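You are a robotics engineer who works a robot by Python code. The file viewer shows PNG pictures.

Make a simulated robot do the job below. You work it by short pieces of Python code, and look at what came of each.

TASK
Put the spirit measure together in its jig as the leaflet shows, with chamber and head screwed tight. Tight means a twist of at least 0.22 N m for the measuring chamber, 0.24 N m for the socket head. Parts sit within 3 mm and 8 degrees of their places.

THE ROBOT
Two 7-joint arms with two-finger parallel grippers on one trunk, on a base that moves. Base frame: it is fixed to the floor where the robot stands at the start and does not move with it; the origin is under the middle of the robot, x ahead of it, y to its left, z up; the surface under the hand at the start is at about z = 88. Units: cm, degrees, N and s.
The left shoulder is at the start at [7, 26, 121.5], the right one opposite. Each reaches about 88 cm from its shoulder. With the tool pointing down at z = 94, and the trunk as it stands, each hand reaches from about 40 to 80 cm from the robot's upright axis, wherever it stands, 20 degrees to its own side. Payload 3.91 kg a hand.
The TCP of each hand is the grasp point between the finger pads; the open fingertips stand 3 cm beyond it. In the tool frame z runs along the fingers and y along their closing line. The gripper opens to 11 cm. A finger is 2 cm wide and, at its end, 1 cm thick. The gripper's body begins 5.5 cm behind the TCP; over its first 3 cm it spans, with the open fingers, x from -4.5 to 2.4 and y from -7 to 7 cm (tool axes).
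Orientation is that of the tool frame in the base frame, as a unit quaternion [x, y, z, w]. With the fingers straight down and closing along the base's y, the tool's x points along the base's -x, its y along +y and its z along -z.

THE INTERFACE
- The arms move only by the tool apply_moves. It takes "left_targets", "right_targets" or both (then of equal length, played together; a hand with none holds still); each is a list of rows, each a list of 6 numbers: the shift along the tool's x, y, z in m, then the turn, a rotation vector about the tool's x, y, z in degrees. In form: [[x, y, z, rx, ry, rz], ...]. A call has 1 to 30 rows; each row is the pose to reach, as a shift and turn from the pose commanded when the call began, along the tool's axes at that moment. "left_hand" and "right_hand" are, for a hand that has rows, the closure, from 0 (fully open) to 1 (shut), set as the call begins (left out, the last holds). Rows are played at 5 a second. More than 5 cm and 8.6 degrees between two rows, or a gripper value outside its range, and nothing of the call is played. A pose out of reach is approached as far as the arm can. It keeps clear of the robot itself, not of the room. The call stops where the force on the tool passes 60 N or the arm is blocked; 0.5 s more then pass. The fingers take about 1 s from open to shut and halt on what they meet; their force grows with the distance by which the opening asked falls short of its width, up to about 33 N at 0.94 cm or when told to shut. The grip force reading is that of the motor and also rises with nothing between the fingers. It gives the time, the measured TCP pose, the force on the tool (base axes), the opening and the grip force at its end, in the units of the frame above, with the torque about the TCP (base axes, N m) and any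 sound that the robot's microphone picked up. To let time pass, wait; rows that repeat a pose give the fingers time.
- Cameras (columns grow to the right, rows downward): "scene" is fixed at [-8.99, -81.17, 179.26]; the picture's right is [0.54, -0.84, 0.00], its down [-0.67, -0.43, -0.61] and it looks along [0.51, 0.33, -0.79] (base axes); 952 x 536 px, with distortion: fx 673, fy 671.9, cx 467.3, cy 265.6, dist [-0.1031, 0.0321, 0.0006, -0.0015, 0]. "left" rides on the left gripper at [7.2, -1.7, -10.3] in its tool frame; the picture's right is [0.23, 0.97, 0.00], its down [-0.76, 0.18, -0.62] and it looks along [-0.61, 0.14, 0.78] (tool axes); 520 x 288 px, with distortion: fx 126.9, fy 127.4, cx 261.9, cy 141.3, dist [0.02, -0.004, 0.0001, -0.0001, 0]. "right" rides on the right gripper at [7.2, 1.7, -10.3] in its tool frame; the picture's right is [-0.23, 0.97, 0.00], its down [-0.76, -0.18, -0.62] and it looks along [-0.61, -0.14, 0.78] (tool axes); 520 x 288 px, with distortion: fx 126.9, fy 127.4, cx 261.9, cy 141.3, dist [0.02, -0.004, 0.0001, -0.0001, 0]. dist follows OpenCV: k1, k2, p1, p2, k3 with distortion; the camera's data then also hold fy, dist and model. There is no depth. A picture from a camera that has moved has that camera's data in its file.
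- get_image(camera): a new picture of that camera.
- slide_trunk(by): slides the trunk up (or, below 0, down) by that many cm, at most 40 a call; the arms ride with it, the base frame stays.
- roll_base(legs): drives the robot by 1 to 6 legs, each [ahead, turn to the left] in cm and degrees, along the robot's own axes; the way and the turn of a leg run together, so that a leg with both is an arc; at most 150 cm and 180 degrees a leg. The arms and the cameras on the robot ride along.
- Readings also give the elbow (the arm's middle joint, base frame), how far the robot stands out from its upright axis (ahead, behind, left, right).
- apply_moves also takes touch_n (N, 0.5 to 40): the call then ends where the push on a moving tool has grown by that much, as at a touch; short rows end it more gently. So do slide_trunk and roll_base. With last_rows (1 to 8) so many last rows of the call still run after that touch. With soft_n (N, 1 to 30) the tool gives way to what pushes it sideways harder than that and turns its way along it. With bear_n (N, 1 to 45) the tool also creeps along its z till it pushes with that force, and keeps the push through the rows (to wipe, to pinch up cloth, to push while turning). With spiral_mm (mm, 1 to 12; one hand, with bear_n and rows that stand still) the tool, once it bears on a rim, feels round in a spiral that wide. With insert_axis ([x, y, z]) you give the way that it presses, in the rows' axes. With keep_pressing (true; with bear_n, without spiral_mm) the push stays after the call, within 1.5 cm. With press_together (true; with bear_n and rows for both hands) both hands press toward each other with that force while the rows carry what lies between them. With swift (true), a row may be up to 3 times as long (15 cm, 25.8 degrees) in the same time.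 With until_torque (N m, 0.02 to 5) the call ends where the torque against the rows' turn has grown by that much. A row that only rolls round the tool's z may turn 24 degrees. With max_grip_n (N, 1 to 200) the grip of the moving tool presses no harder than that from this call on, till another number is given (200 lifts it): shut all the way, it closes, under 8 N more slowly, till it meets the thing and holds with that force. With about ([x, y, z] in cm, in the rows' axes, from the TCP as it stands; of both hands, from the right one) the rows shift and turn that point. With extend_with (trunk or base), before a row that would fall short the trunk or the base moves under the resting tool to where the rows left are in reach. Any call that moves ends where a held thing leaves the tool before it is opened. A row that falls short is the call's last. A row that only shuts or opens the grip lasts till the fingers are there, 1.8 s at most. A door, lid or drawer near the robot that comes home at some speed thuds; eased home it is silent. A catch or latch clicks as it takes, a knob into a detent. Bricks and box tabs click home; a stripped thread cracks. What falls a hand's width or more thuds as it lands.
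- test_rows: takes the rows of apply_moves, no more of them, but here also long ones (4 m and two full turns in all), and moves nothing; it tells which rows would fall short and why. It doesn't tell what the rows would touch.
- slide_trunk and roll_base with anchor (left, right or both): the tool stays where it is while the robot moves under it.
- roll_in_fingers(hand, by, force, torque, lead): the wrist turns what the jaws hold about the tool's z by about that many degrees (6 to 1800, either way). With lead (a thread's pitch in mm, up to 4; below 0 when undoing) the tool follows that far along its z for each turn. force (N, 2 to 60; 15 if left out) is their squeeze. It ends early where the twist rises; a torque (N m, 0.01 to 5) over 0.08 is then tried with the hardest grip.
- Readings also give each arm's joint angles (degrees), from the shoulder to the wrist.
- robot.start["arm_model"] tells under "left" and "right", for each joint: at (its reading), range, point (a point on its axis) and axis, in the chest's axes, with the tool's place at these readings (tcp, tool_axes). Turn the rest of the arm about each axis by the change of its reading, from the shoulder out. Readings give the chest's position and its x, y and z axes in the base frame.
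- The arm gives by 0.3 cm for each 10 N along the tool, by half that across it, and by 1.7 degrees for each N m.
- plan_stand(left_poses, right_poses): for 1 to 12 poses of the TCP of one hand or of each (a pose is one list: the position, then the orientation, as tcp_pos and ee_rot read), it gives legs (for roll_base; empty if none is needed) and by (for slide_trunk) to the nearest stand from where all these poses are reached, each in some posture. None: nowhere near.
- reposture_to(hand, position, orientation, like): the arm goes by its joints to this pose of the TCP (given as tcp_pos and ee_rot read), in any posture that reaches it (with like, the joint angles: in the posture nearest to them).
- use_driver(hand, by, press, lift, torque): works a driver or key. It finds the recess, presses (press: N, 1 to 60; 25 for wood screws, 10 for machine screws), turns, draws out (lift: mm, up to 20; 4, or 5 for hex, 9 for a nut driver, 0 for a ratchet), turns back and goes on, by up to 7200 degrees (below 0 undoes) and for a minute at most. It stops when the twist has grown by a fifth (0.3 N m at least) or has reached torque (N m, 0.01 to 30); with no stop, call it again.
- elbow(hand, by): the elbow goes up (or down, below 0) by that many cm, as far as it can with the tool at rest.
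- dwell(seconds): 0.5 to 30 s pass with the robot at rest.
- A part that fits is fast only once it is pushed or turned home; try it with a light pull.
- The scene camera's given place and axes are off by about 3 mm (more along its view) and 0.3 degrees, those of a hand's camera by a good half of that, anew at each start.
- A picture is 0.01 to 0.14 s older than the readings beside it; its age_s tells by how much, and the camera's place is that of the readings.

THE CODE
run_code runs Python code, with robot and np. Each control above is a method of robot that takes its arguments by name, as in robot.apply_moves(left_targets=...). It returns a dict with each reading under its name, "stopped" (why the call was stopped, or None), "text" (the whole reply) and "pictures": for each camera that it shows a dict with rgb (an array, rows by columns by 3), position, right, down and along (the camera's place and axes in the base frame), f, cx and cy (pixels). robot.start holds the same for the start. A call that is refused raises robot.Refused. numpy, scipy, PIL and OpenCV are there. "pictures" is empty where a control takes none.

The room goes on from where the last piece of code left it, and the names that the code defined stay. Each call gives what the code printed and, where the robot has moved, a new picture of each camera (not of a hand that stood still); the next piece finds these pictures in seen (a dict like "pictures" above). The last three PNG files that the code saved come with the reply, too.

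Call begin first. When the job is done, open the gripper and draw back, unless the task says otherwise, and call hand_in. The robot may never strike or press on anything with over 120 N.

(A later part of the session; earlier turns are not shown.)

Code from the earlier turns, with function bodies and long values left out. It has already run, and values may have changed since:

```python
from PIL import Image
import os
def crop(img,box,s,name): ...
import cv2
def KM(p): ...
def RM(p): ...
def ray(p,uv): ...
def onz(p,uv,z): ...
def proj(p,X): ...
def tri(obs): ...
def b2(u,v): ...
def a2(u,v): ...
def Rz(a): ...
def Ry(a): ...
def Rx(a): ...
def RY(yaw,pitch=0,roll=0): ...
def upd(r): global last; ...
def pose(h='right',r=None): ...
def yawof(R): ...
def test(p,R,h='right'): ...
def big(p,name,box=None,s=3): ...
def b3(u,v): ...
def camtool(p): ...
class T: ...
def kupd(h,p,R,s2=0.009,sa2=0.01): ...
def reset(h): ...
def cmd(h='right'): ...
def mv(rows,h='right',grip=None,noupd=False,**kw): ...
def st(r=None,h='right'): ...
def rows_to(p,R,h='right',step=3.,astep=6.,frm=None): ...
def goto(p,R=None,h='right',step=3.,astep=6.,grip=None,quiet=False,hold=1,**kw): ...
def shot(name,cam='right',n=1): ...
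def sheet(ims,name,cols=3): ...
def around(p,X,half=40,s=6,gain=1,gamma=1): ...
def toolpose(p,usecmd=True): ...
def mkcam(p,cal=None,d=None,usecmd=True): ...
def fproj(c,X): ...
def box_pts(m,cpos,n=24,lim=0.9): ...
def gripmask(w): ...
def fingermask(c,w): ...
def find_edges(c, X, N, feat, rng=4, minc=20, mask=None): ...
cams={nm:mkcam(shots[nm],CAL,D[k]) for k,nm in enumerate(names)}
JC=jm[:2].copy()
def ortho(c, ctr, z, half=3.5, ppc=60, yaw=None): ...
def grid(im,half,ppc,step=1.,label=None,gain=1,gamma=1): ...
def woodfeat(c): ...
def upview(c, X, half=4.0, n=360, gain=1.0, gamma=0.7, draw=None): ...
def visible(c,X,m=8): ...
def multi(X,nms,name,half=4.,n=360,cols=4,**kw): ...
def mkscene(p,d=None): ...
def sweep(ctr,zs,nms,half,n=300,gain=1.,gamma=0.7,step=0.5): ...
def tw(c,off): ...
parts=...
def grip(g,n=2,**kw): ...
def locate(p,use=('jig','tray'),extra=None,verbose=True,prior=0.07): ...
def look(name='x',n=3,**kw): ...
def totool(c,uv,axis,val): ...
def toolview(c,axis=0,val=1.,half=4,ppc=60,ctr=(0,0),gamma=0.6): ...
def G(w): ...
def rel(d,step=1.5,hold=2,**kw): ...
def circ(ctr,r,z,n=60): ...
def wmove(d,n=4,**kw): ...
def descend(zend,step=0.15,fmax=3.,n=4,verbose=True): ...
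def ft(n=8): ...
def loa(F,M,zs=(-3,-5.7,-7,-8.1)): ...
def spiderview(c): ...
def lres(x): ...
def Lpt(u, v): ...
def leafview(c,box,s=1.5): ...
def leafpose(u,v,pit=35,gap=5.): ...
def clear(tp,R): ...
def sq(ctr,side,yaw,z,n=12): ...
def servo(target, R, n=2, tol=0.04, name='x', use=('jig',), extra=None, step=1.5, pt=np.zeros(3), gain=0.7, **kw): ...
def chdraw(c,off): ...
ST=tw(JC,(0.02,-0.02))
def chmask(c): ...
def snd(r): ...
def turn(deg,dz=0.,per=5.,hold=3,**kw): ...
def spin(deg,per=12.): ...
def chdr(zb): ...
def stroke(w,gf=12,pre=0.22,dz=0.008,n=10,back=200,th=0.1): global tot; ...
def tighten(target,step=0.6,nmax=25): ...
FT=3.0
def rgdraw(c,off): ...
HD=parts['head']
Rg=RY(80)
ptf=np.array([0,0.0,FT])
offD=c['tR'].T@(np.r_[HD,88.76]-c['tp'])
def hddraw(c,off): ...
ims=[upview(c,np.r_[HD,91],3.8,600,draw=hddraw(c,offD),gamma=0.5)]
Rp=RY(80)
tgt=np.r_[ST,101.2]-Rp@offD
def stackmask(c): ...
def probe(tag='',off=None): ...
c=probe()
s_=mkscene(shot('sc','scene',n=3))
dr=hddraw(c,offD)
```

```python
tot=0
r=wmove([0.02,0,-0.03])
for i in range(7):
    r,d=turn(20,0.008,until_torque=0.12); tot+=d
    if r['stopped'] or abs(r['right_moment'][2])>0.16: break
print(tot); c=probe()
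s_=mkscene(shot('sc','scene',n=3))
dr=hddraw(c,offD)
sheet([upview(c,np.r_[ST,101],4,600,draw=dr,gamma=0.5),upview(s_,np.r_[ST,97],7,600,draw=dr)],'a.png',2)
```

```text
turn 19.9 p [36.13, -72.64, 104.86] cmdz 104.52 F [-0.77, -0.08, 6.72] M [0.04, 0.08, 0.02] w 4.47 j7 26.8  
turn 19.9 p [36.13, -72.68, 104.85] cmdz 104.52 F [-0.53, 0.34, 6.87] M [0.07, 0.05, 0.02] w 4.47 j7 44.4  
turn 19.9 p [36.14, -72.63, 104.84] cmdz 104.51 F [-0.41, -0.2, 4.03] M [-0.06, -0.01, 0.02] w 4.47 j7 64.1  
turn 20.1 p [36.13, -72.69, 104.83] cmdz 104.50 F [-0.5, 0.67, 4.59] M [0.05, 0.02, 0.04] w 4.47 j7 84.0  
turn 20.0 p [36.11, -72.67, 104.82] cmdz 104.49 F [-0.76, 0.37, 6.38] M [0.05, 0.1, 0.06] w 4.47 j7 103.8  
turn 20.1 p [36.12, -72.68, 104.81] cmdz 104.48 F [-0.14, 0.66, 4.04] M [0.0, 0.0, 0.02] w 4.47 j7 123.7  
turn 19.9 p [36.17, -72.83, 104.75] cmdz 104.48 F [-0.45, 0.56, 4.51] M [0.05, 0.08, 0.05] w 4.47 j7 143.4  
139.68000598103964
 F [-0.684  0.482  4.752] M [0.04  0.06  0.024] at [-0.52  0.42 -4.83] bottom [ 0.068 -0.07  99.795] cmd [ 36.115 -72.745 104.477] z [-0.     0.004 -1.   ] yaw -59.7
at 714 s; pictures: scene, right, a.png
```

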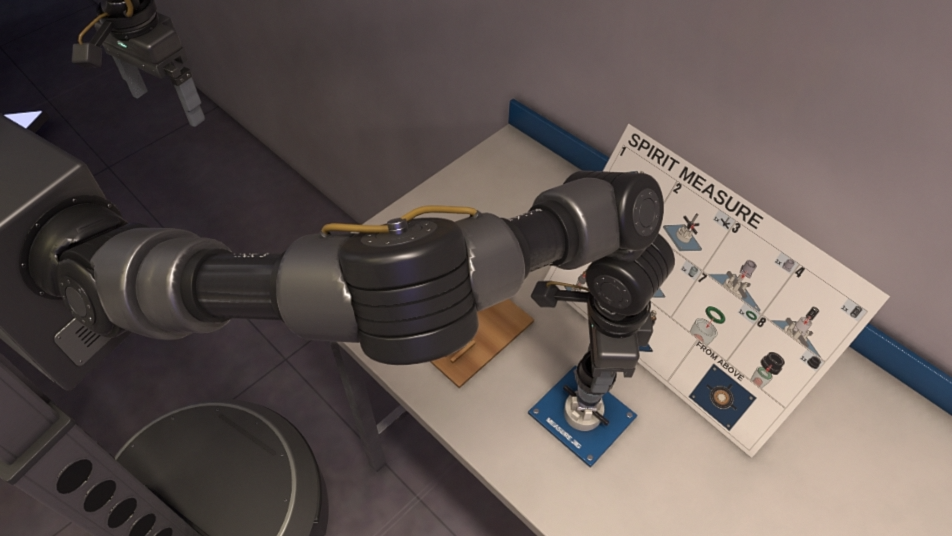

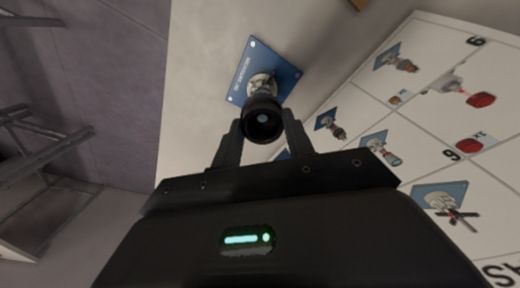

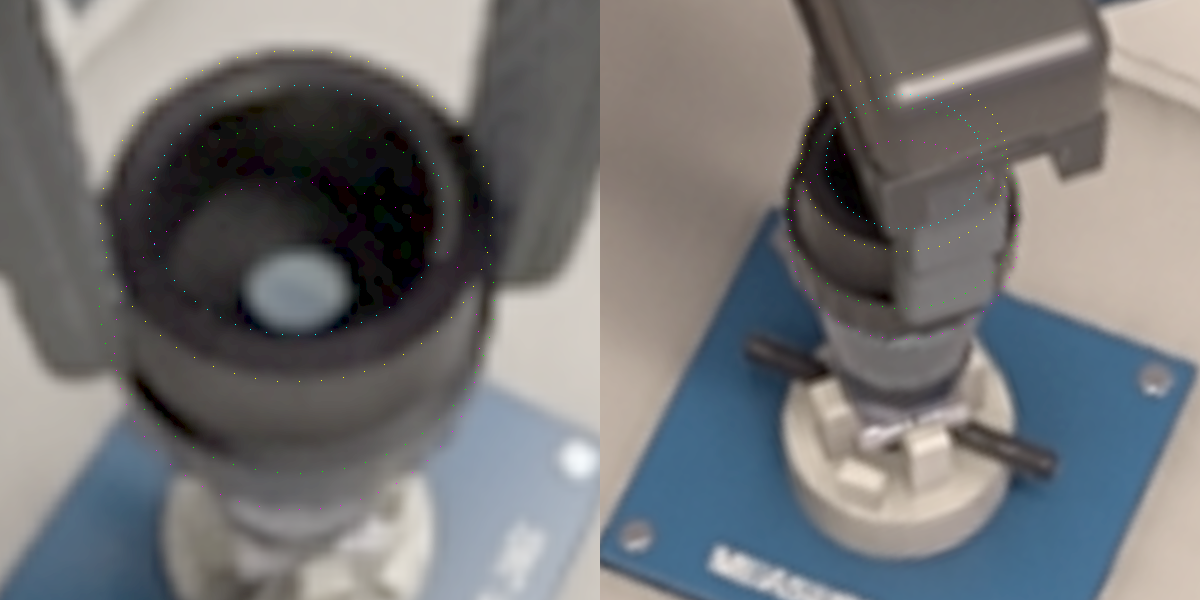

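```python
r=wmove([0,0,0.06])
done=False
for k in range(3):
    done=stroke(6.0,dz=0.008)
    if done: break
c=probe()
s_=mkscene(shot('sc','scene',n=3))
dr=hddraw(c,offD)
sheet([upview(c,np.r_[ST,101],4,600,draw=dr,gamma=0.5),upview(s_,np.r_[ST,97],7,600,draw=dr)],'a.png',2)
```

```text
t=725.5 p=[ 36.1  -72.82 104.85] cmd=[ 36.12 -72.74 104.52] yaw=140.1 z=[-0.001 -0.002 -1.   ] F=[-0.3, -1.1, 4.1] mF=[-0.04, -0.09, 4.26] M=[-0.05, 0.02, 0.05] w=4.48 gf=9.2 j7=-29.4 stop=None
turn 20.0 p [36.19, -72.66, 104.61] cmdz 104.51 F [-1.27, 0.01, 4.23] M [-0.08, 0.21, 0.02] w 4.48 j7 -11.8  
turn 20.2 p [36.12, -72.86, 104.81] cmdz 104.50 F [-0.9, 0.47, 4.31] M [-0.06, 0.1, 0.04] w 4.48 j7 4.6  
turn 19.9 p [36.08, -72.82, 104.8] cmdz 104.49 F [-1.04, 0.27, 4.42] M [-0.02, 0.12, 0.05] w 4.48 j7 21.1  
turn 20.2 p [36.09, -72.82, 104.79] cmdz 104.48 F [-1.09, 0.09, 3.81] M [0.02, 0.13, 0.08] w 4.48 j7 37.8  
turn 19.9 p [36.13, -72.82, 104.77] cmdz 104.48 F [-0.44, 0.65, 5.74] M [0.09, 0.11, 0.06] w 4.48 j7 54.6  
turn 19.8 p [36.13, -72.81, 104.76] cmdz 104.47 F [-0.11, 1.21, 4.72] M [0.2, 0.07, 0.04] w 4.48 j7 72.4  
turn 20.0 p [36.14, -72.64, 104.74] cmdz 104.46 F [0.9, 0.49, 3.75] M [0.05, -0.02, 0.04] w 4.48 j7 89.8  
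turn 19.7 p [36.17, -72.65, 104.73] cmdz 104.45 F [-0.17, 0.03, 4.27] M [0.02, 0.0, 0.04] w 4.48 j7 107.2  
turn 20.4 p [36.28, -72.79, 104.73] cmdz 104.44 F [-0.53, 1.15, 3.38] M [0.09, 0.08, 0.04] w 4.48 j7 125.1  
turn 19.8 p [36.1, -72.7, 104.61] cmdz 104.44 F [0.43, 0.58, 4.61] M [0.07, -0.09, 0.03] w 4.48 j7 143.1  
total 339.5472514705443
t=750.8 p=[ 36.16 -72.69 104.57] cmd=[ 36.12 -72.74 104.42] yaw=140.2 z=[ 0.002 -0.001 -1.   ] F=[0.2, -0.5, 3.5] mF=[0.07, 0.34, 2.75] M=[0.02, 0.04, -0.01] w=4.4 gf=9.5 j7=-29.3 stop=None
turn 20.3 p [36.04, -72.61, 104.57] cmdz 104.41 F [0.06, 0.53, 4.25] M [0.0, 0.01, 0.01] w 4.4 j7 -12.6  
turn 19.9 p [36.05, -72.78, 104.57] cmdz 104.40 F [-0.67, 0.57, 4.3] M [0.01, -0.01, 0.06] w 4.4 j7 3.8  
turn 20.0 p [36.0, -72.74, 104.56] cmdz 104.39 F [-0.43, 0.43, 4.67] M [0.0, 0.04, 0.03] w 4.4 j7 21.2  
turn 19.9 p [36.17, -72.81, 104.5] cmdz 104.38 F [-0.32, 0.85, 4.24] M [0.02, 0.06, 0.02] w 4.4 j7 38.1  
turn 19.8 p [36.14, -72.78, 104.49] cmdz 104.38 F [0.44, 1.06, 4.31] M [0.05, -0.02, 0.08] w 4.4 j7 54.7  
turn 20.2 p [36.16, -72.82, 104.48] cmdz 104.37 F [0.0, 0.52, 3.6] M [0.0, 0.03, 0.05] w 4.4 j7 71.8  
turn 20.0 p [36.17, -72.78, 104.46] cmdz 104.36 F [-0.41, 0.79, 4.71] M [0.11, 0.05, 0.02] w 4.4 j7 89.3  
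turn 20.2 p [36.22, -72.8, 104.45] cmdz 104.35 F [-0.6, 1.16, 3.12] M [0.13, 0.04, 0.06] w 4.4 j7 107.7  
turn 19.9 p [36.15, -72.79, 104.45] cmdz 104.34 F [-0.09, 1.38, 2.89] M [0.17, 0.08, 0.07] w 4.4 j7 125.2  
turn 19.6 p [36.15, -72.76, 104.44] cmdz 104.34 F [-0.16, -0.46, 3.06] M [0.0, 0.03, 0.01] w 4.4 j7 143.2  
total 539.3659281967598
t=776.3 p=[ 36.15 -72.63 104.34] cmd=[ 36.12 -72.74 104.32] yaw=140.2 z=[ 0.006 -0.006 -1.   ] F=[-0.5, -0.2, 3.7] mF=[0.13, -0.48, 3.06] M=[-0.02, -0.02, 0.03] w=4.53 gf=9.6 j7=-28.9 stop=None
turn 20.0 p [36.2, -72.65, 104.33] cmdz 104.31 F [-0.6, -0.34, 2.55] M [0.01, -0.03, 0.04] w 4.53 j7 -12.5  
turn 20.3 p [35.97, -72.71, 104.44] cmdz 104.30 F [0.7, 0.84, 2.9] M [0.12, -0.05, 0.06] w 4.53 j7 3.9  
turn 20.0 p [36.11, -72.64, 104.47] cmdz 104.29 F [0.11, -0.23, 4.87] M [0.01, 0.01, 0.04] w 4.53 j7 20.9  
turn 19.8 p [36.1, -72.62, 104.46] cmdz 104.28 F [0.3, -0.26, 3.14] M [0.02, 0.0, 0.0] w 4.53 j7 37.4  
turn 20.1 p [36.1, -72.67, 104.45] cmdz 104.28 F [-0.16, -0.44, 3.36] M [0.0, 0.05, 0.05] w 4.53 j7 55.4  
turn 20.1 p [36.13, -72.62, 104.43] cmdz 104.27 F [0.25, -0.04, 4.49] M [0.02, 0.03, 0.05] w 4.53 j7 72.6  
turn 20.0 p [36.16, -72.66, 104.42] cmdz 104.26 F [-0.83, 0.92, 3.23] M [0.09, 0.06, 0.01] w 4.53 j7 89.7  
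turn 20.0 p [36.12, -72.63, 104.26] cmdz 104.25 F [-0.79, 0.89, 3.45] M [0.08, 0.01, 0.02] w 4.53 j7 107.2  
turn 20.0 p [36.11, -72.61, 104.25] cmdz 104.24 F [0.13, 0.43, 2.98] M [0.06, 0.01, 0.04] w 4.53 j7 125.3  
turn 19.6 p [36.07, -72.65, 104.23] cmdz 104.24 F [0.61, 1.36, 4.4] M [0.14, -0.03, 0.04] w 4.53 j7 143.0  
total 739.3411978719846
 F [0.128 1.078 4.91 ] M [ 0.09  -0.032  0.048] at [ 0.71  0.75 -4.83] bottom [ 0.05  -0.089 99.376] cmd [ 36.115 -72.745 104.237] z [ 0.004  0.001 -1.   ] yaw -59.8
at 794 s; pictures: scene, right, a.png
```

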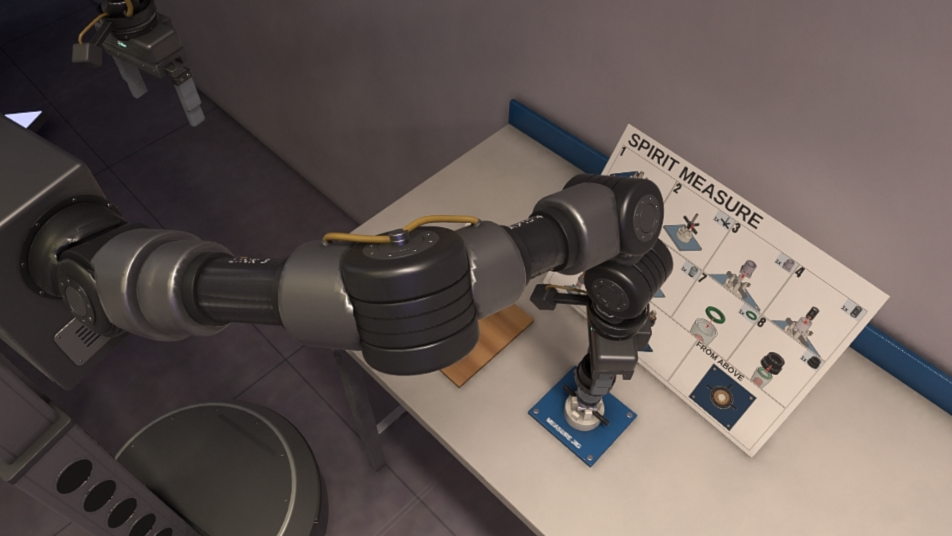

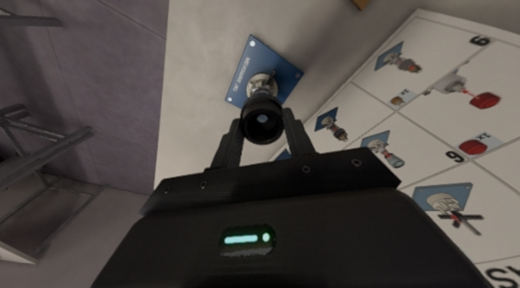

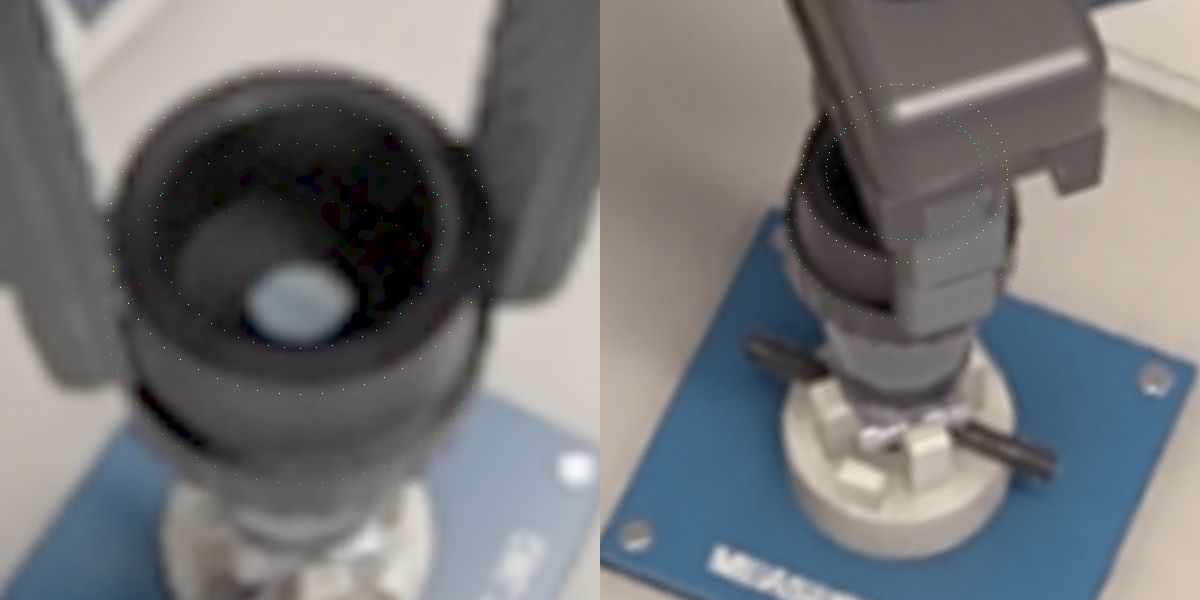

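```python
for k in range(3):
    done=stroke(6.0,dz=0.008)
    if done: break
c=probe()
s_=mkscene(shot('sc','scene',n=3))
dr=hddraw(c,offD)
sheet([upview(c,np.r_[ST,101],4,600,draw=dr,gamma=0.5),upview(s_,np.r_[ST,97],7,600,draw=dr)],'a.png',2)
```

```text
t=804.1 p=[ 36.02 -72.68 104.42] cmd=[ 36.12 -72.74 104.22] yaw=140.1 z=[ 0.004 -0.001 -1.   ] F=[-0.4, 0.0, 4.5] mF=[-0.4, 0.53, 4.09] M=[0.02, 0.05, -0.01] w=4.56 gf=10.3 j7=-28.8 stop=None
turn 20.0 p [36.1, -72.68, 104.35] cmdz 104.21 F [-0.12, -0.33, 4.55] M [0.0, 0.04, 0.0] w 4.56 j7 -12.3  
turn 20.0 p [36.22, -72.69, 104.36] cmdz 104.20 F [-0.21, 0.85, 4.08] M [0.04, 0.03, 0.04] w 4.56 j7 4.2  
turn 20.1 p [36.22, -72.66, 104.35] cmdz 104.19 F [-0.03, 0.49, 4.03] M [0.01, 0.05, 0.04] w 4.56 j7 21.0  
turn 20.2 p [35.89, -72.76, 104.27] cmdz 104.18 F [-0.85, -0.34, 2.53] M [-0.02, 0.09, 0.02] w 4.56 j7 37.6  
turn 19.9 p [36.02, -72.77, 104.23] cmdz 104.18 F [-0.83, -0.06, 5.22] M [-0.04, 0.05, 0.06] w 4.56 j7 54.6  
turn 20.1 p [36.21, -72.6, 104.34] cmdz 104.17 F [-0.74, 0.78, 4.93] M [0.11, 0.12, 0.01] w 4.56 j7 71.6  
turn 19.6 p [36.2, -72.63, 104.33] cmdz 104.16 F [0.11, 1.62, 4.59] M [0.14, 0.01, 0.06] w 4.56 j7 88.6  
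turn 20.3 p [36.22, -72.59, 104.32] cmdz 104.15 F [0.18, 0.37, 2.8] M [0.06, -0.07, 0.03] w 4.48 j7 107.6  
turn 20.1 p [36.14, -72.61, 104.22] cmdz 104.14 F [0.74, 0.79, 4.61] M [0.05, -0.04, 0.04] w 4.48 j7 125.0  
turn 20.0 p [36.07, -72.62, 104.17] cmdz 104.14 F [-0.11, -0.12, 5.43] M [-0.06, 0.03, 0.05] w 4.48 j7 143.7  
total 939.4641894121311
t=829.9 p=[ 36.25 -72.83 104.24] cmd=[ 36.12 -72.74 104.12] yaw=140.1 z=[ 0.001 -0.004 -1.   ] F=[0.3, 0.5, 2.2] mF=[0.05, 0.11, 2.9] M=[0.01, 0.04, 0.01] w=4.39 gf=9.6 j7=-29.6 stop=None
turn 20.0 p [36.15, -72.73, 104.32] cmdz 104.11 F [-0.51, -0.73, 4.48] M [-0.06, 0.08, 0.03] w 4.39 j7 -13.1  
turn 20.0 p [36.18, -72.68, 104.31] cmdz 104.10 F [-0.99, -0.39, 4.42] M [0.03, 0.07, 0.02] w 4.39 j7 3.4  
turn 20.0 p [36.16, -72.68, 104.29] cmdz 104.09 F [-0.74, -0.58, 3.77] M [-0.01, 0.03, 0.07] w 4.39 j7 20.0  
turn 20.0 p [36.04, -72.6, 104.24] cmdz 104.08 F [-0.71, -0.17, 4.61] M [-0.03, 0.09, 0.03] w 4.39 j7 38.3  
turn 19.9 p [36.08, -72.59, 104.23] cmdz 104.08 F [-0.98, 0.49, 2.44] M [0.1, 0.06, 0.05] w 4.39 j7 55.2  
turn 20.3 p [36.11, -72.72, 104.12] cmdz 104.07 F [-0.56, 0.59, 3.08] M [0.11, 0.08, 0.04] w 4.39 j7 71.9  
turn 9.7 p [36.11, -72.71, 104.12] cmdz 104.12 F [0.0, 0.3, 0.2] M [0.04, 0.0, 0.03] w 4.39 j7 80.4 stopped in row 3 (right hand): the torque grew by the amount asked; the commanded pose is now the measured one 
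total 1069.3732833826218
 F [-0.072  0.164  0.7  ] M [ 0.04  -0.002  0.01 ] at [ 0.95  4.66 -4.83] bottom [-0.031  0.005 99.356] cmd [ 36.11 -72.71 104.12] z [ 0.001  0.003 -1.   ] yaw 10.1
at 843 s; pictures: scene, right, a.png
```

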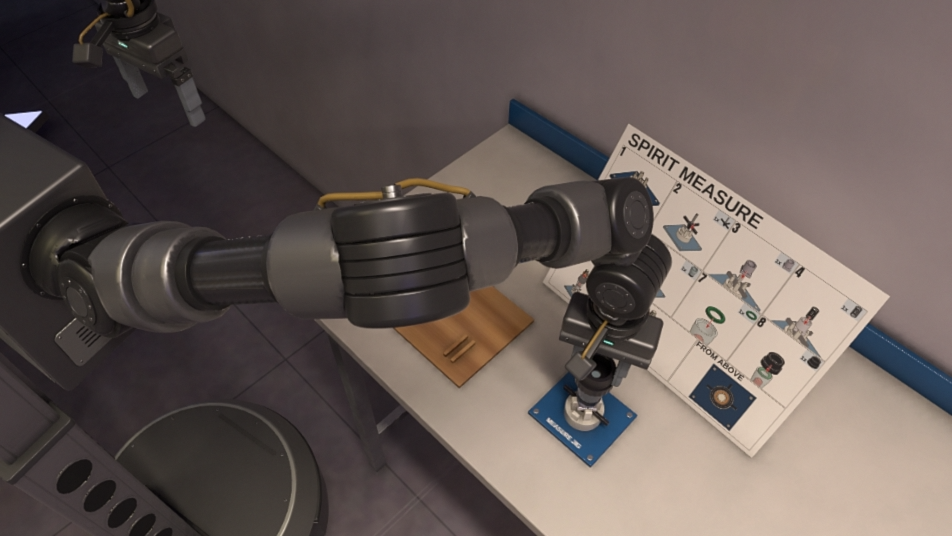

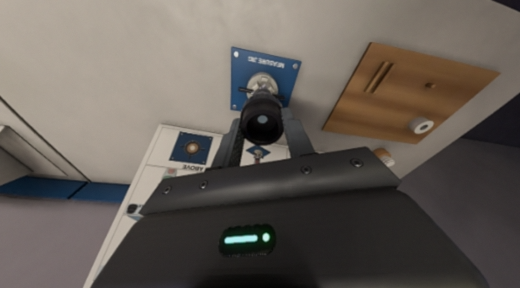

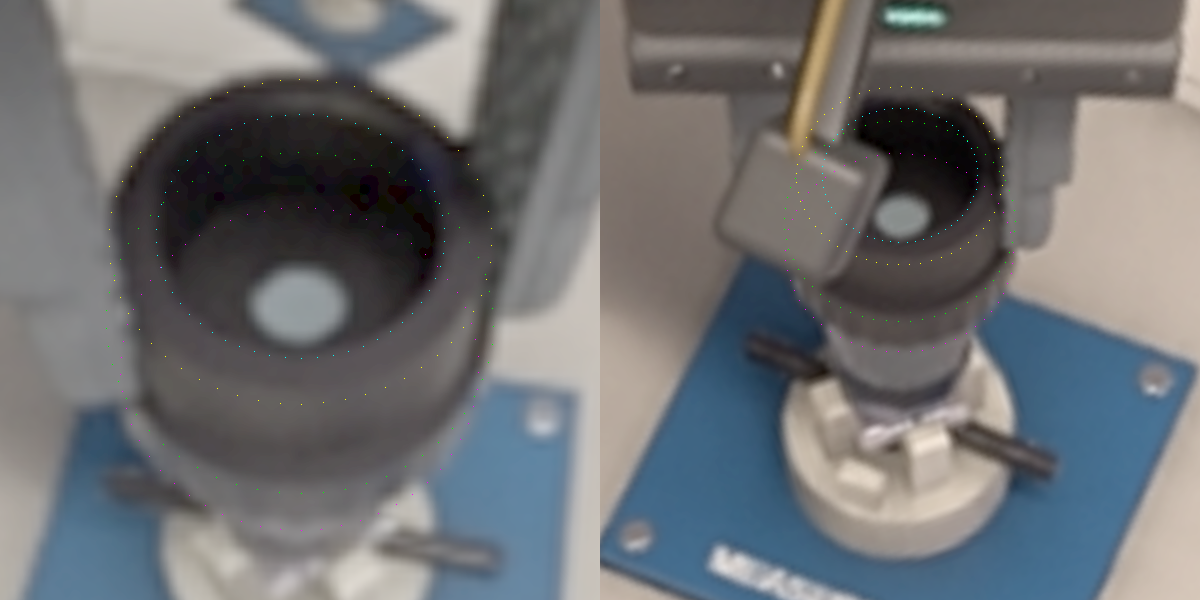

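```python
r=grip(1.0,5,max_grip_n=22,noupd=True)
r=wmove([0,0,-0.2]); st()
m=tighten(0.33,1.0,26)
F,M,sM=ft(10); print(F,M)
c=look('x',use=('jig',),extra=stackmask)
s_=mkscene(shot('sc','scene',n=3))
sheet([upview(c,np.r_[ST,101],4,600,gamma=0.5),upview(s_,np.r_[ST,97],7,600)],'a.png',2)
```

```text
t=845.0 p=[ 36.1  -72.7  104.12] cmd=[ 36.11 -72.71 103.92] yaw=10.3 z=[-0.     0.004 -1.   ] F=[-0.6, 0.0, 4.9] mF=[-0.47, 0.16, 4.38] M=[0.03, 0.0, 0.05] w=4.39 gf=18.4 j7=80.4 stop=None
0 yaw moved 1.04 Mz 0.058 [0.08, 0.07, 0.08, 0.03, 0.03] [-0.56, -0.02, 4.3] 4.39 19.0 
1 yaw moved 1.84 Mz 0.096 [0.11, 0.06, 0.13, 0.11, 0.07] [-0.95, 1.07, 4.12] 4.39 18.9 
2 yaw moved 2.99 Mz 0.106 [0.16, 0.11, 0.1, 0.09, 0.07] [-0.51, -0.09, 4.3] 4.39 19.1 
3 yaw moved 3.90 Mz 0.090 [0.1, 0.09, 0.08, 0.09, 0.09] [-0.53, 0.12, 4.48] 4.39 18.8 
4 yaw moved 4.94 Mz 0.134 [0.2, 0.13, 0.15, 0.11, 0.08] [-0.36, 0.26, 4.27] 4.39 19.1 
5 yaw moved 5.74 Mz 0.108 [0.13, 0.12, 0.08, 0.1, 0.11] [0.0, 0.03, 4.45] 4.39 19.3 
6 yaw moved 7.00 Mz 0.148 [0.17, 0.13, 0.16, 0.15, 0.13] [-0.27, 0.06, 4.8] 4.39 19.4 
7 yaw moved 7.81 Mz 0.144 [0.2, 0.19, 0.12, 0.1, 0.11] [-0.42, 0.16, 2.96] 4.39 18.8 
8 yaw moved 8.95 Mz 0.146 [0.24, 0.11, 0.15, 0.1, 0.13] [-0.32, -0.01, 2.9] 4.39 18.6 
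9 yaw moved 9.87 Mz 0.124 [0.2, 0.15, 0.08, 0.12, 0.07] [-1.13, 1.26, 4.67] 4.39 18.6 
10 yaw moved 10.90 Mz 0.152 [0.18, 0.17, 0.12, 0.17, 0.12] [-0.69, 0.96, 4.53] 4.39 19.1 
11 yaw moved 11.93 Mz 0.154 [0.21, 0.16, 0.13, 0.14, 0.13] [-0.69, 1.01, 3.38] 4.39 19.1 
12 yaw moved 12.96 Mz 0.140 [0.15, 0.15, 0.15, 0.13, 0.12] [-0.5, 0.84, 4.42] 4.39 18.7 
13 yaw moved 13.76 Mz 0.142 [0.21, 0.14, 0.13, 0.12, 0.11] [-0.26, 0.3, 4.23] 4.39 19.4 
14 yaw moved 14.68 Mz 0.170 [0.2, 0.19, 0.13, 0.19, 0.14] [-1.14, 1.16, 4.39] 4.39 19.1 
15 yaw moved 15.83 Mz 0.166 [0.22, 0.14, 0.2, 0.14, 0.13] [-0.8, 0.8, 4.19] 4.39 19.0 
16 yaw moved 16.64 Mz 0.142 [0.18, 0.17, 0.14, 0.12, 0.1] [-1.24, 1.06, 4.65] 4.39 19.0 
17 yaw moved 17.89 Mz 0.168 [0.19, 0.21, 0.14, 0.17, 0.13] [-1.37, 1.13, 4.24] 4.39 18.9 
18 yaw moved 18.82 Mz 0.156 [0.2, 0.2, 0.14, 0.14, 0.1] [-0.49, -0.07, 4.33] 4.39 19.2 
19 yaw moved 19.84 Mz 0.172 [0.2, 0.19, 0.22, 0.12, 0.13] [0.7, 0.6, 4.03] 4.39 18.3 
20 yaw moved 20.99 Mz 0.182 [0.21, 0.2, 0.18, 0.18, 0.14] [-0.33, 0.25, 4.21] 4.39 19.5 
21 yaw moved 21.80 Mz 0.172 [0.21, 0.18, 0.19, 0.14, 0.14] [-0.18, 0.67, 4.54] 4.39 19.7 
22 yaw moved 22.61 Mz 0.190 [0.23, 0.22, 0.17, 0.16, 0.17] [-0.09, 0.18, 4.77] 4.39 19.1 
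23 yaw moved 23.65 Mz 0.182 [0.25, 0.17, 0.17, 0.18, 0.14] [0.05, 0.4, 4.42] 4.39 19.3 
24 yaw moved 24.80 Mz 0.162 [0.2, 0.14, 0.17, 0.14, 0.16] [-0.82, 0.7, 4.79] 4.39 19.2 
25 yaw moved 25.84 Mz 0.184 [0.19, 0.18, 0.19, 0.18, 0.18] [-0.82, 0.0, 4.69] 4.39 18.9 
[-0.557  0.293  4.513] [0.008 0.035 0.118]
  loc tp [ 36.105 -72.746 104.114] d [-0.024 -0.011  0.087 -0.007  0.002  0.023] n [107] cost 7.0 tp-cmd [-0.005 -0.036  0.194] z [ 0.004  0.003 -1.   ] yaw -15.54
at 921 s; pictures: scene, right, a.png
```

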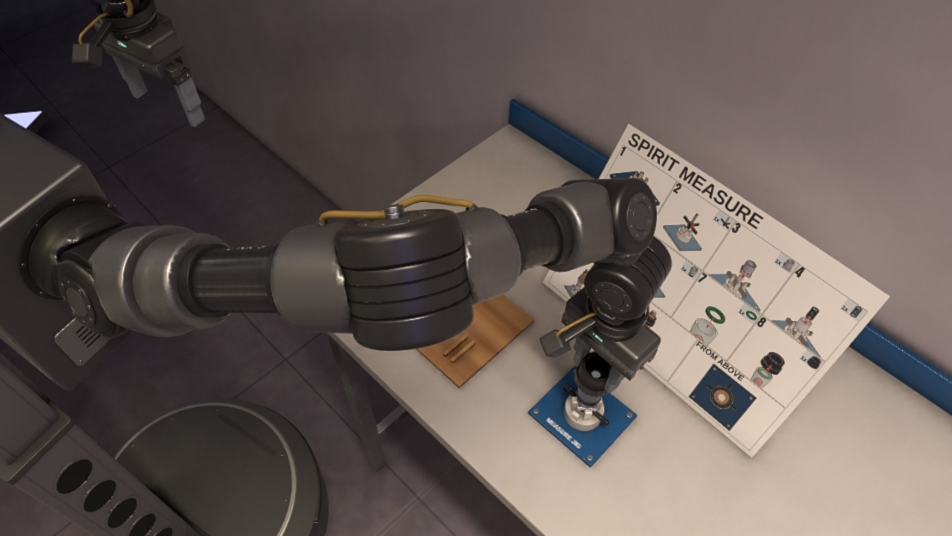

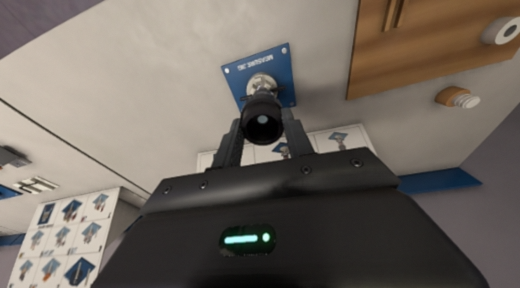

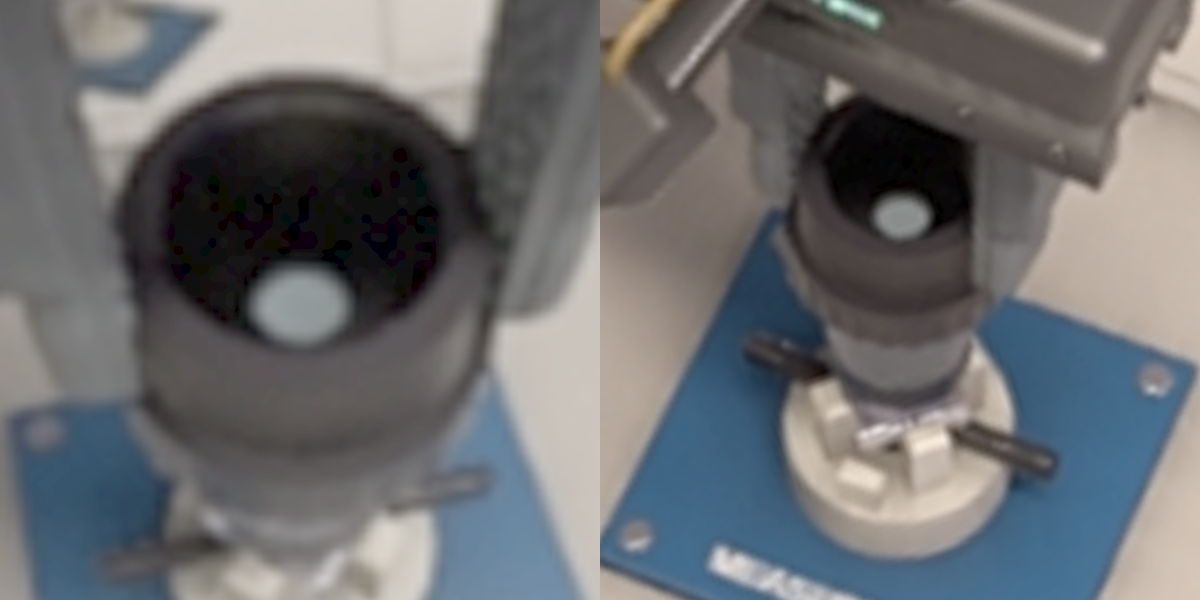

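```python
def tighten2(target,step=3,nmax=12,cap=0.42):
    y00=yawof(pose()[1])
    for i in range(nmax):
        r=mv([[0,0,0,0,0,step*(k+1)/3] for k in range(3)],noupd=True)
        Ms=[r['right_moment'][2]]; sn=snd(r)
        for k in range(4):
            r=upd(robot.dwell(seconds=0.5)); Ms.append(r['right_moment'][2]); sn+=snd(r)
        print(i,'yaw moved %.2f'%((y00-yawof(pose()[1])+180)%360-180),'Mz %.3f'%np.mean(Ms),Ms,r['right_mean force'],r['right_grip_width'],r['right_grip_force'],r['right_joint angles'][6],sn or '')
        if np.mean(Ms[1:])>target or max(Ms)>cap or sn or r['right_joint angles'][6]>158: break
    return np.mean(Ms)
m=tighten2(0.29,3,12)
c=look('x',use=('jig',),extra=stackmask)
s_=mkscene(shot('sc','scene',n=3))
sheet([upview(c,np.r_[ST,101],4,600,gamma=0.5),upview(s_,np.r_[ST,97],7,600)],'a.png',2)
```

```text
0 yaw moved 2.90 Mz 0.252 [0.34, 0.24, 0.22, 0.26, 0.2] [-0.6, 0.22, 4.54] 4.39 19.1 105.5 
1 yaw moved 5.91 Mz 0.266 [0.39, 0.28, 0.24, 0.21, 0.21] [0.38, 0.49, 4.46] 4.39 19.2 108.3 
2 yaw moved 8.86 Mz 0.268 [0.38, 0.26, 0.28, 0.21, 0.21] [-0.75, 1.0, 3.75] 4.39 19.5 110.7 
3 yaw moved 11.92 Mz 0.294 [0.43, 0.29, 0.3, 0.25, 0.2] [-0.45, 0.06, 3.92] 4.39 19.2 113.6 
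  loc tp [ 36.097 -72.726 104.088] d [-0.007  0.009  0.071 -0.002 -0.002  0.034] n [107] cost 5.5 tp-cmd [-0.013 -0.016  0.168] z [ 0.006  0.001 -1.   ] yaw -27.44
at 933 s; pictures: scene, right, a.png
```

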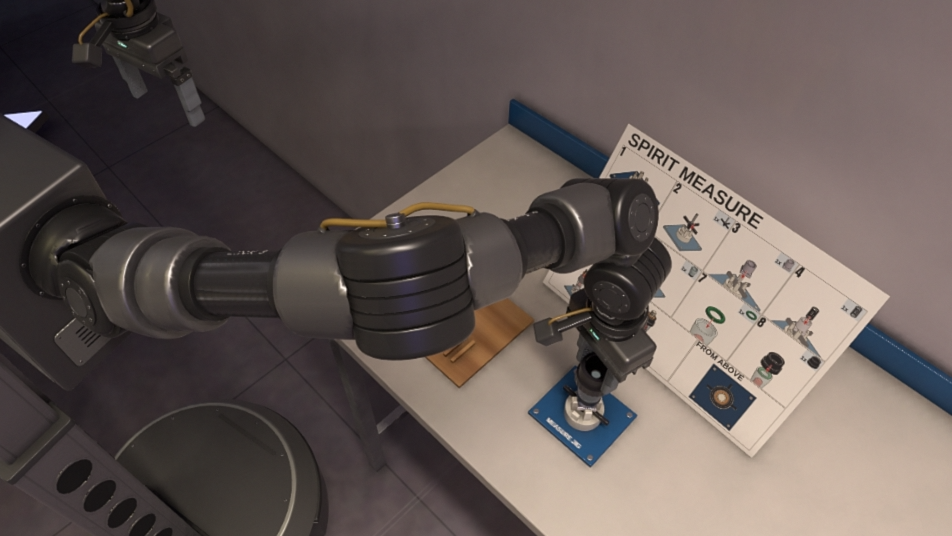

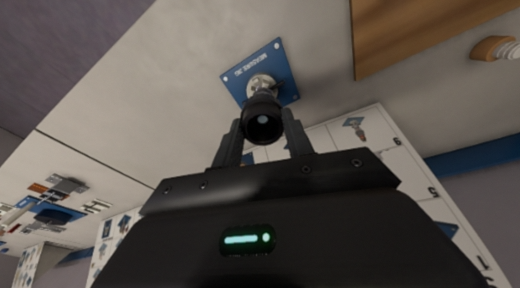

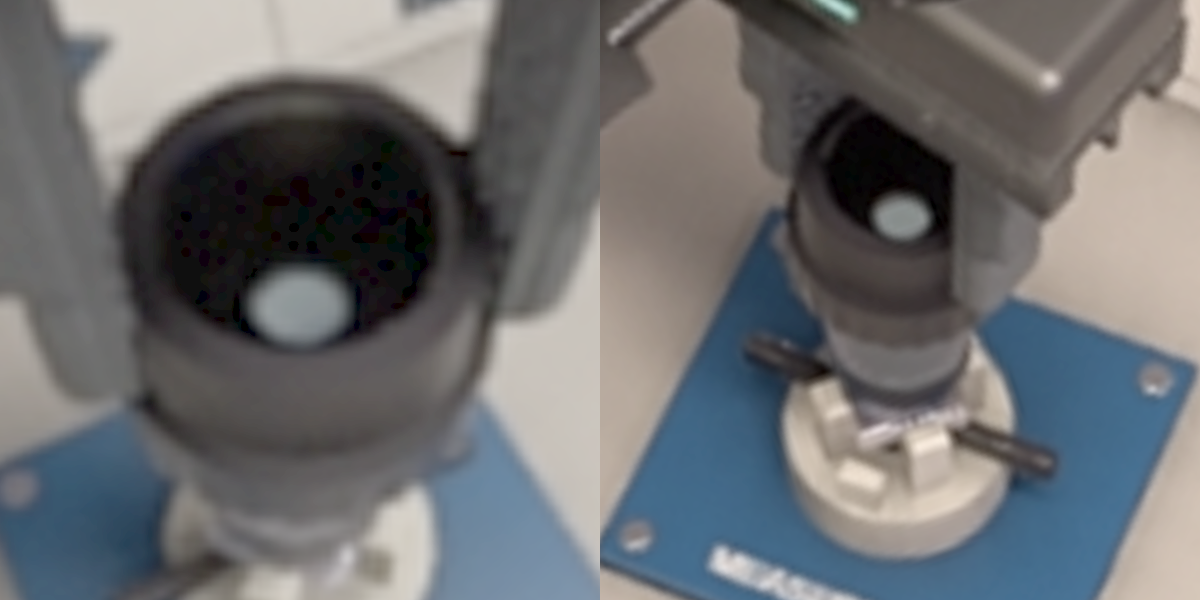

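```python
def decay(ts=(0,0,0,0,0,0,3,0,0,0,0,0,0,10,0,0,0,0,0,0)):
    out=[]
    for t in ts:
        r=upd(robot.dwell(seconds=t or 0.5)); out.append((round(r['clock'],1),r['right_moment'][2]))
    print(out, 'yaw %.2f'%yawof(pose()[1]),r['right_joint angles'][6],r['right_grip_width'])
    return out
o=decay()
sA=mkscene(shot('sA','scene',n=8)); hA=look('hA',n=8,use=('jig',),extra=stackmask)
r=mv([[0,0,0,0,0,0.5*(k+1)] for k in range(8)],noupd=True); st()
o=decay()
sB=mkscene(shot('sB','scene',n=8)); hB=look('hB',n=8,use=('jig',),extra=stackmask)
def unroll(c,rr,z0,z1,a0,a1,nz=60,na=900):
    A,Z=np.meshgrid(np.radians(np.linspace(a0,a1,na)),np.linspace(z1,z0,nz))
    X=np.stack([ST[0]+rr*np.cos(A),ST[1]+rr*np.sin(A),Z],-1); uv=fproj(c,X).astype(np.float32)
    return cv2.remap(c['rgb'],uv[...,0],uv[...,1],cv2.INTER_CUBIC)
ims=[]
for c,a in [(sA,190),(sB,190),(hA,140),(hB,140)]:
    im=unroll(c,2.6,98.8,101.2,a-60,a+60,200,1200).astype(float); im=(im-im.mean())*3+128
    ims.append(Image.fromarray(np.clip(im,0,255).astype(np.uint8)))
sheet(ims,'a.png',1)
```

```text
[(933.2, 0.2), (933.7, 0.2), (934.2, 0.19), (934.7, 0.21), (935.2, 0.16), (935.8, 0.19), (938.8, 0.12), (939.3, 0.16), (939.8, 0.11), (940.3, 0.15), (940.8, 0.12), (941.3, 0.14), (941.8, 0.11), (951.8, 0.07), (952.3, 0.11), (952.8, 0.15), (953.4, 0.1), (953.9, 0.11), (954.4, 0.13), (954.9, 0.13)] yaw -27.77 113.8 4.39
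  loc tp [ 36.095 -72.729 104.086] d [-0.008  0.005  0.068 -0.003  0.     0.027] n [108] cost 4.3 tp-cmd [-0.015 -0.019  0.166] z [ 0.007  0.001 -1.   ] yaw -27.67
t=956.6 p=[ 36.12 -72.72 104.14] cmd=[ 36.11 -72.71 103.92] yaw=-30.9 z=[ 0.001  0.004 -1.   ] F=[-0.4, -0.8, 5.8] mF=[-0.31, 0.02, 4.36] M=[-0.09, -0.02, 0.4] w=4.39 gf=19.0 j7=116.7 stop=None
[(957.1, 0.3), (957.6, 0.28), (958.1, 0.25), (958.6, 0.23), (959.1, 0.21), (959.6, 0.21), (962.6, 0.16), (963.1, 0.16), (963.6, 0.17), (964.1, 0.15), (964.7, 0.14), (965.2, 0.12), (965.7, 0.13), (975.7, 0.11), (976.2, 0.12), (976.7, 0.14), (977.2, 0.11), (977.7, 0.11), (978.2, 0.14), (978.7, 0.1)] yaw -31.58 117.2 4.39
  loc tp [ 36.164 -72.726 104.074] d [ 0.065 -0.004  0.039 -0.007 -0.012  0.05 ] n [106] cost 6.1 tp-cmd [ 0.054 -0.016  0.154] z [ 0.001  0.001 -1.   ] yaw -31.52
at 979 s; pictures: scene, right, a.png
```

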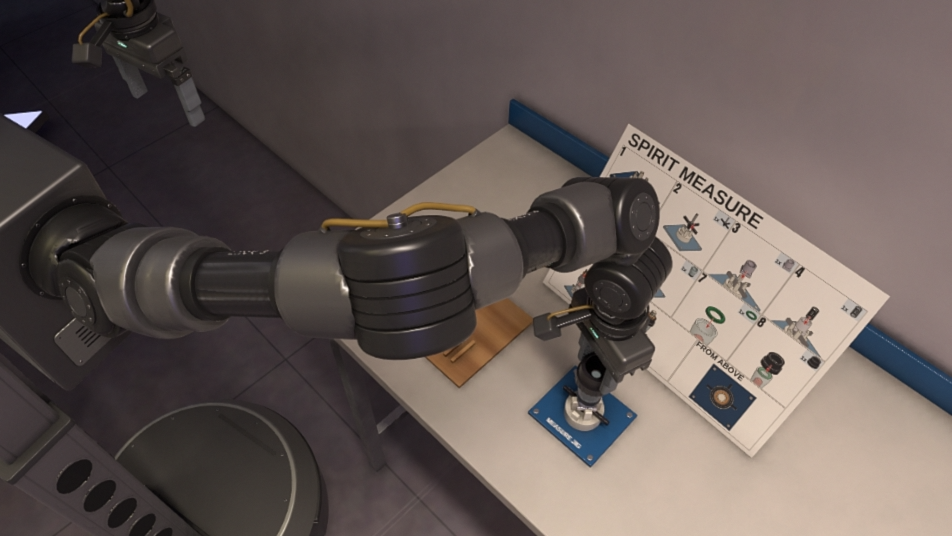

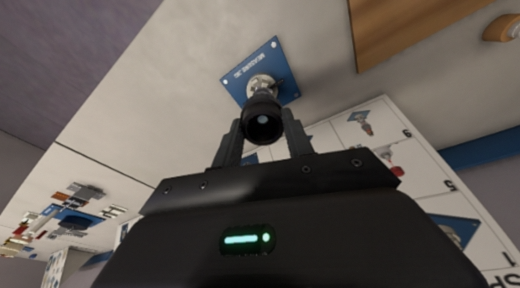

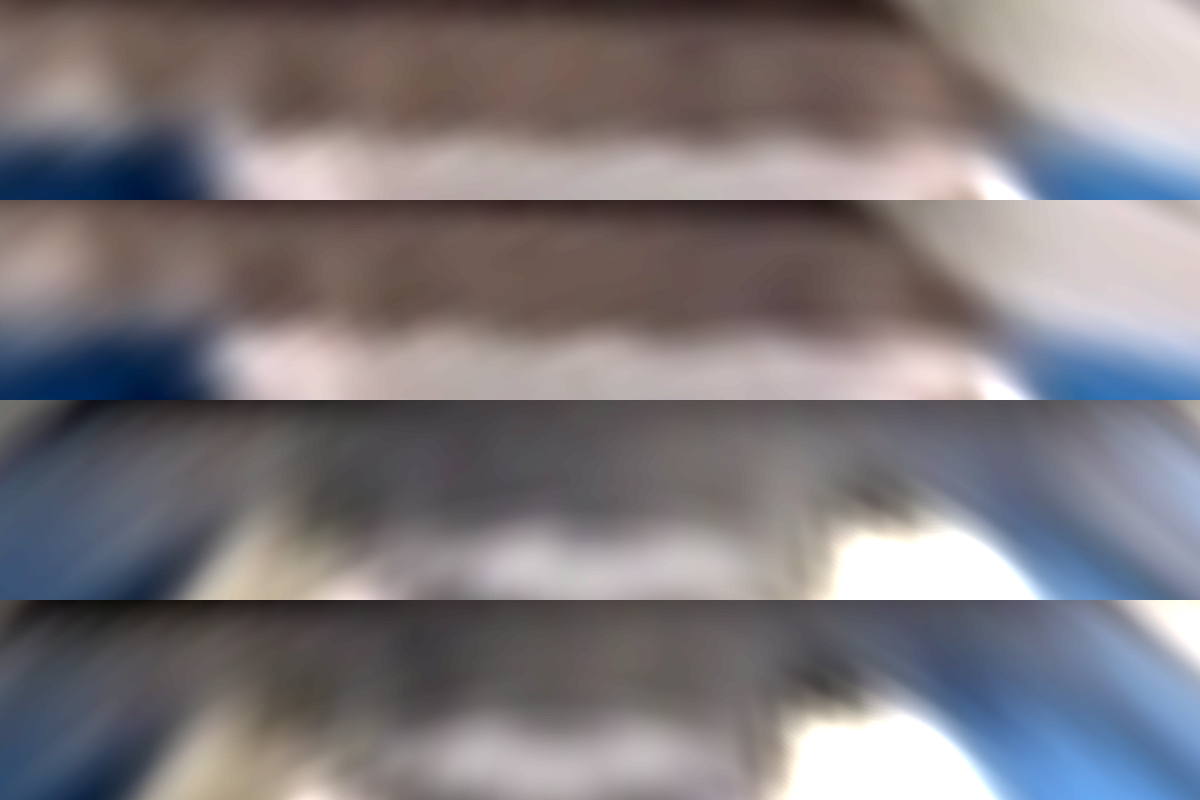

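```python
print(sorted(os.listdir('.'))[-12:])
r=wmove([0,0,0.17]); r=grip(G(6.2),6,noupd=True); st()
pgrip=cmd()
r=rel([0,0,4.5],step=1.5,quiet=True)
side=[]
for k,(yaw,pit,d,z) in enumerate([(40,0,(0,0),108),(50,30,(1,1),107.5),(55,55,(-1.2,-1.7),107)]):
    R=RY(yaw,pit); tx=test(np.r_[JC+d,z],R)['text']
    if 'every row' not in tx: print(tx); break
    r=goto(np.r_[JC+d,z],R,astep=6,hold=2,grip=G(9)); print(r['right_elbow'])
    side.append(look(f'sd{k}',use=('jig',),n=5))
s_=mkscene(shot('sC','scene',n=8))
sheet([upview(c,np.r_[ST,98.5],5,600,gamma=0.6) for c in side],'a.png',3)
```

```text
['.link', '.mark', '.new', '.shown', 'a.png', 'b.png', 'c.png', 'now.json', 'pics', 'printed.txt']
t=981.4 p=[ 36.01 -72.93 104.2 ] cmd=[ 36.11 -72.71 104.09] yaw=-31.9 z=[ 0.004  0.007 -1.   ] F=[-0.8, 0.1, -0.7] mF=[0.07, 0.14, 0.43] M=[0.01, -0.03, 0.0] w=6.21 gf=0.1 j7=117.4 stop=None
t=985.4 p=[ 36.09 -72.88 108.  ] cmd=[ 36.11 -72.82 108.  ] yaw=40.2 z=[-0.     0.006 -1.   ] F=[0.3, 0.0, -0.1] mF=[0.21, -0.14, 0.12] M=[-0.01, 0.01, 0.02] w=8.98 gf=0.0 j7=52.7 stop=None
[16.76, -56.77, 141.41]
  loc tp [ 36.167 -72.77  107.974] d [ 0.054  0.031  0.007  0.01  -0.014  0.027] n [120] cost 9.6 tp-cmd [ 0.06   0.046 -0.026] z [-0.001  0.005 -1.   ] yaw 40.14
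t=987.3 p=[ 37.18 -71.61 107.56] cmd=[ 37.16 -71.66 107.52] yaw=49.4 z=[ 0.327  0.374 -0.868] F=[0.0, 0.0, 0.4] mF=[-0.13, 0.07, -0.06] M=[0.01, -0.01, 0.02] w=8.98 gf=0.1 j7=39.8 stop=None
[10.62, -61.0, 135.46]
  loc tp [ 37.269 -71.576 107.518] d [ 0.074  0.037  0.012  0.013 -0.017 -0.012] n [50] cost 4.8 tp-cmd [ 0.112  0.084 -0.006] z [ 0.326  0.374 -0.868] yaw 49.53
t=989.0 p=[ 34.94 -74.31 106.98] cmd=[ 34.94 -74.37 106.99] yaw=55.1 z=[ 0.468  0.669 -0.577] F=[0.5, 0.4, -1.0] mF=[-0.28, -0.12, -0.06] M=[-0.02, 0.04, 0.01] w=8.98 gf=0.0 j7=33.8 stop=None
[11.39, -62.75, 128.7]
  loc tp [ 34.944 -74.378 107.017] d [ 0.035 -0.019  0.016 -0.007 -0.009  0.001] n [17] cost 3.2 tp-cmd [ 0.003 -0.01   0.023] z [ 0.469  0.669 -0.577] yaw 55.02
at 989 s; pictures: scene, right, a.png
```

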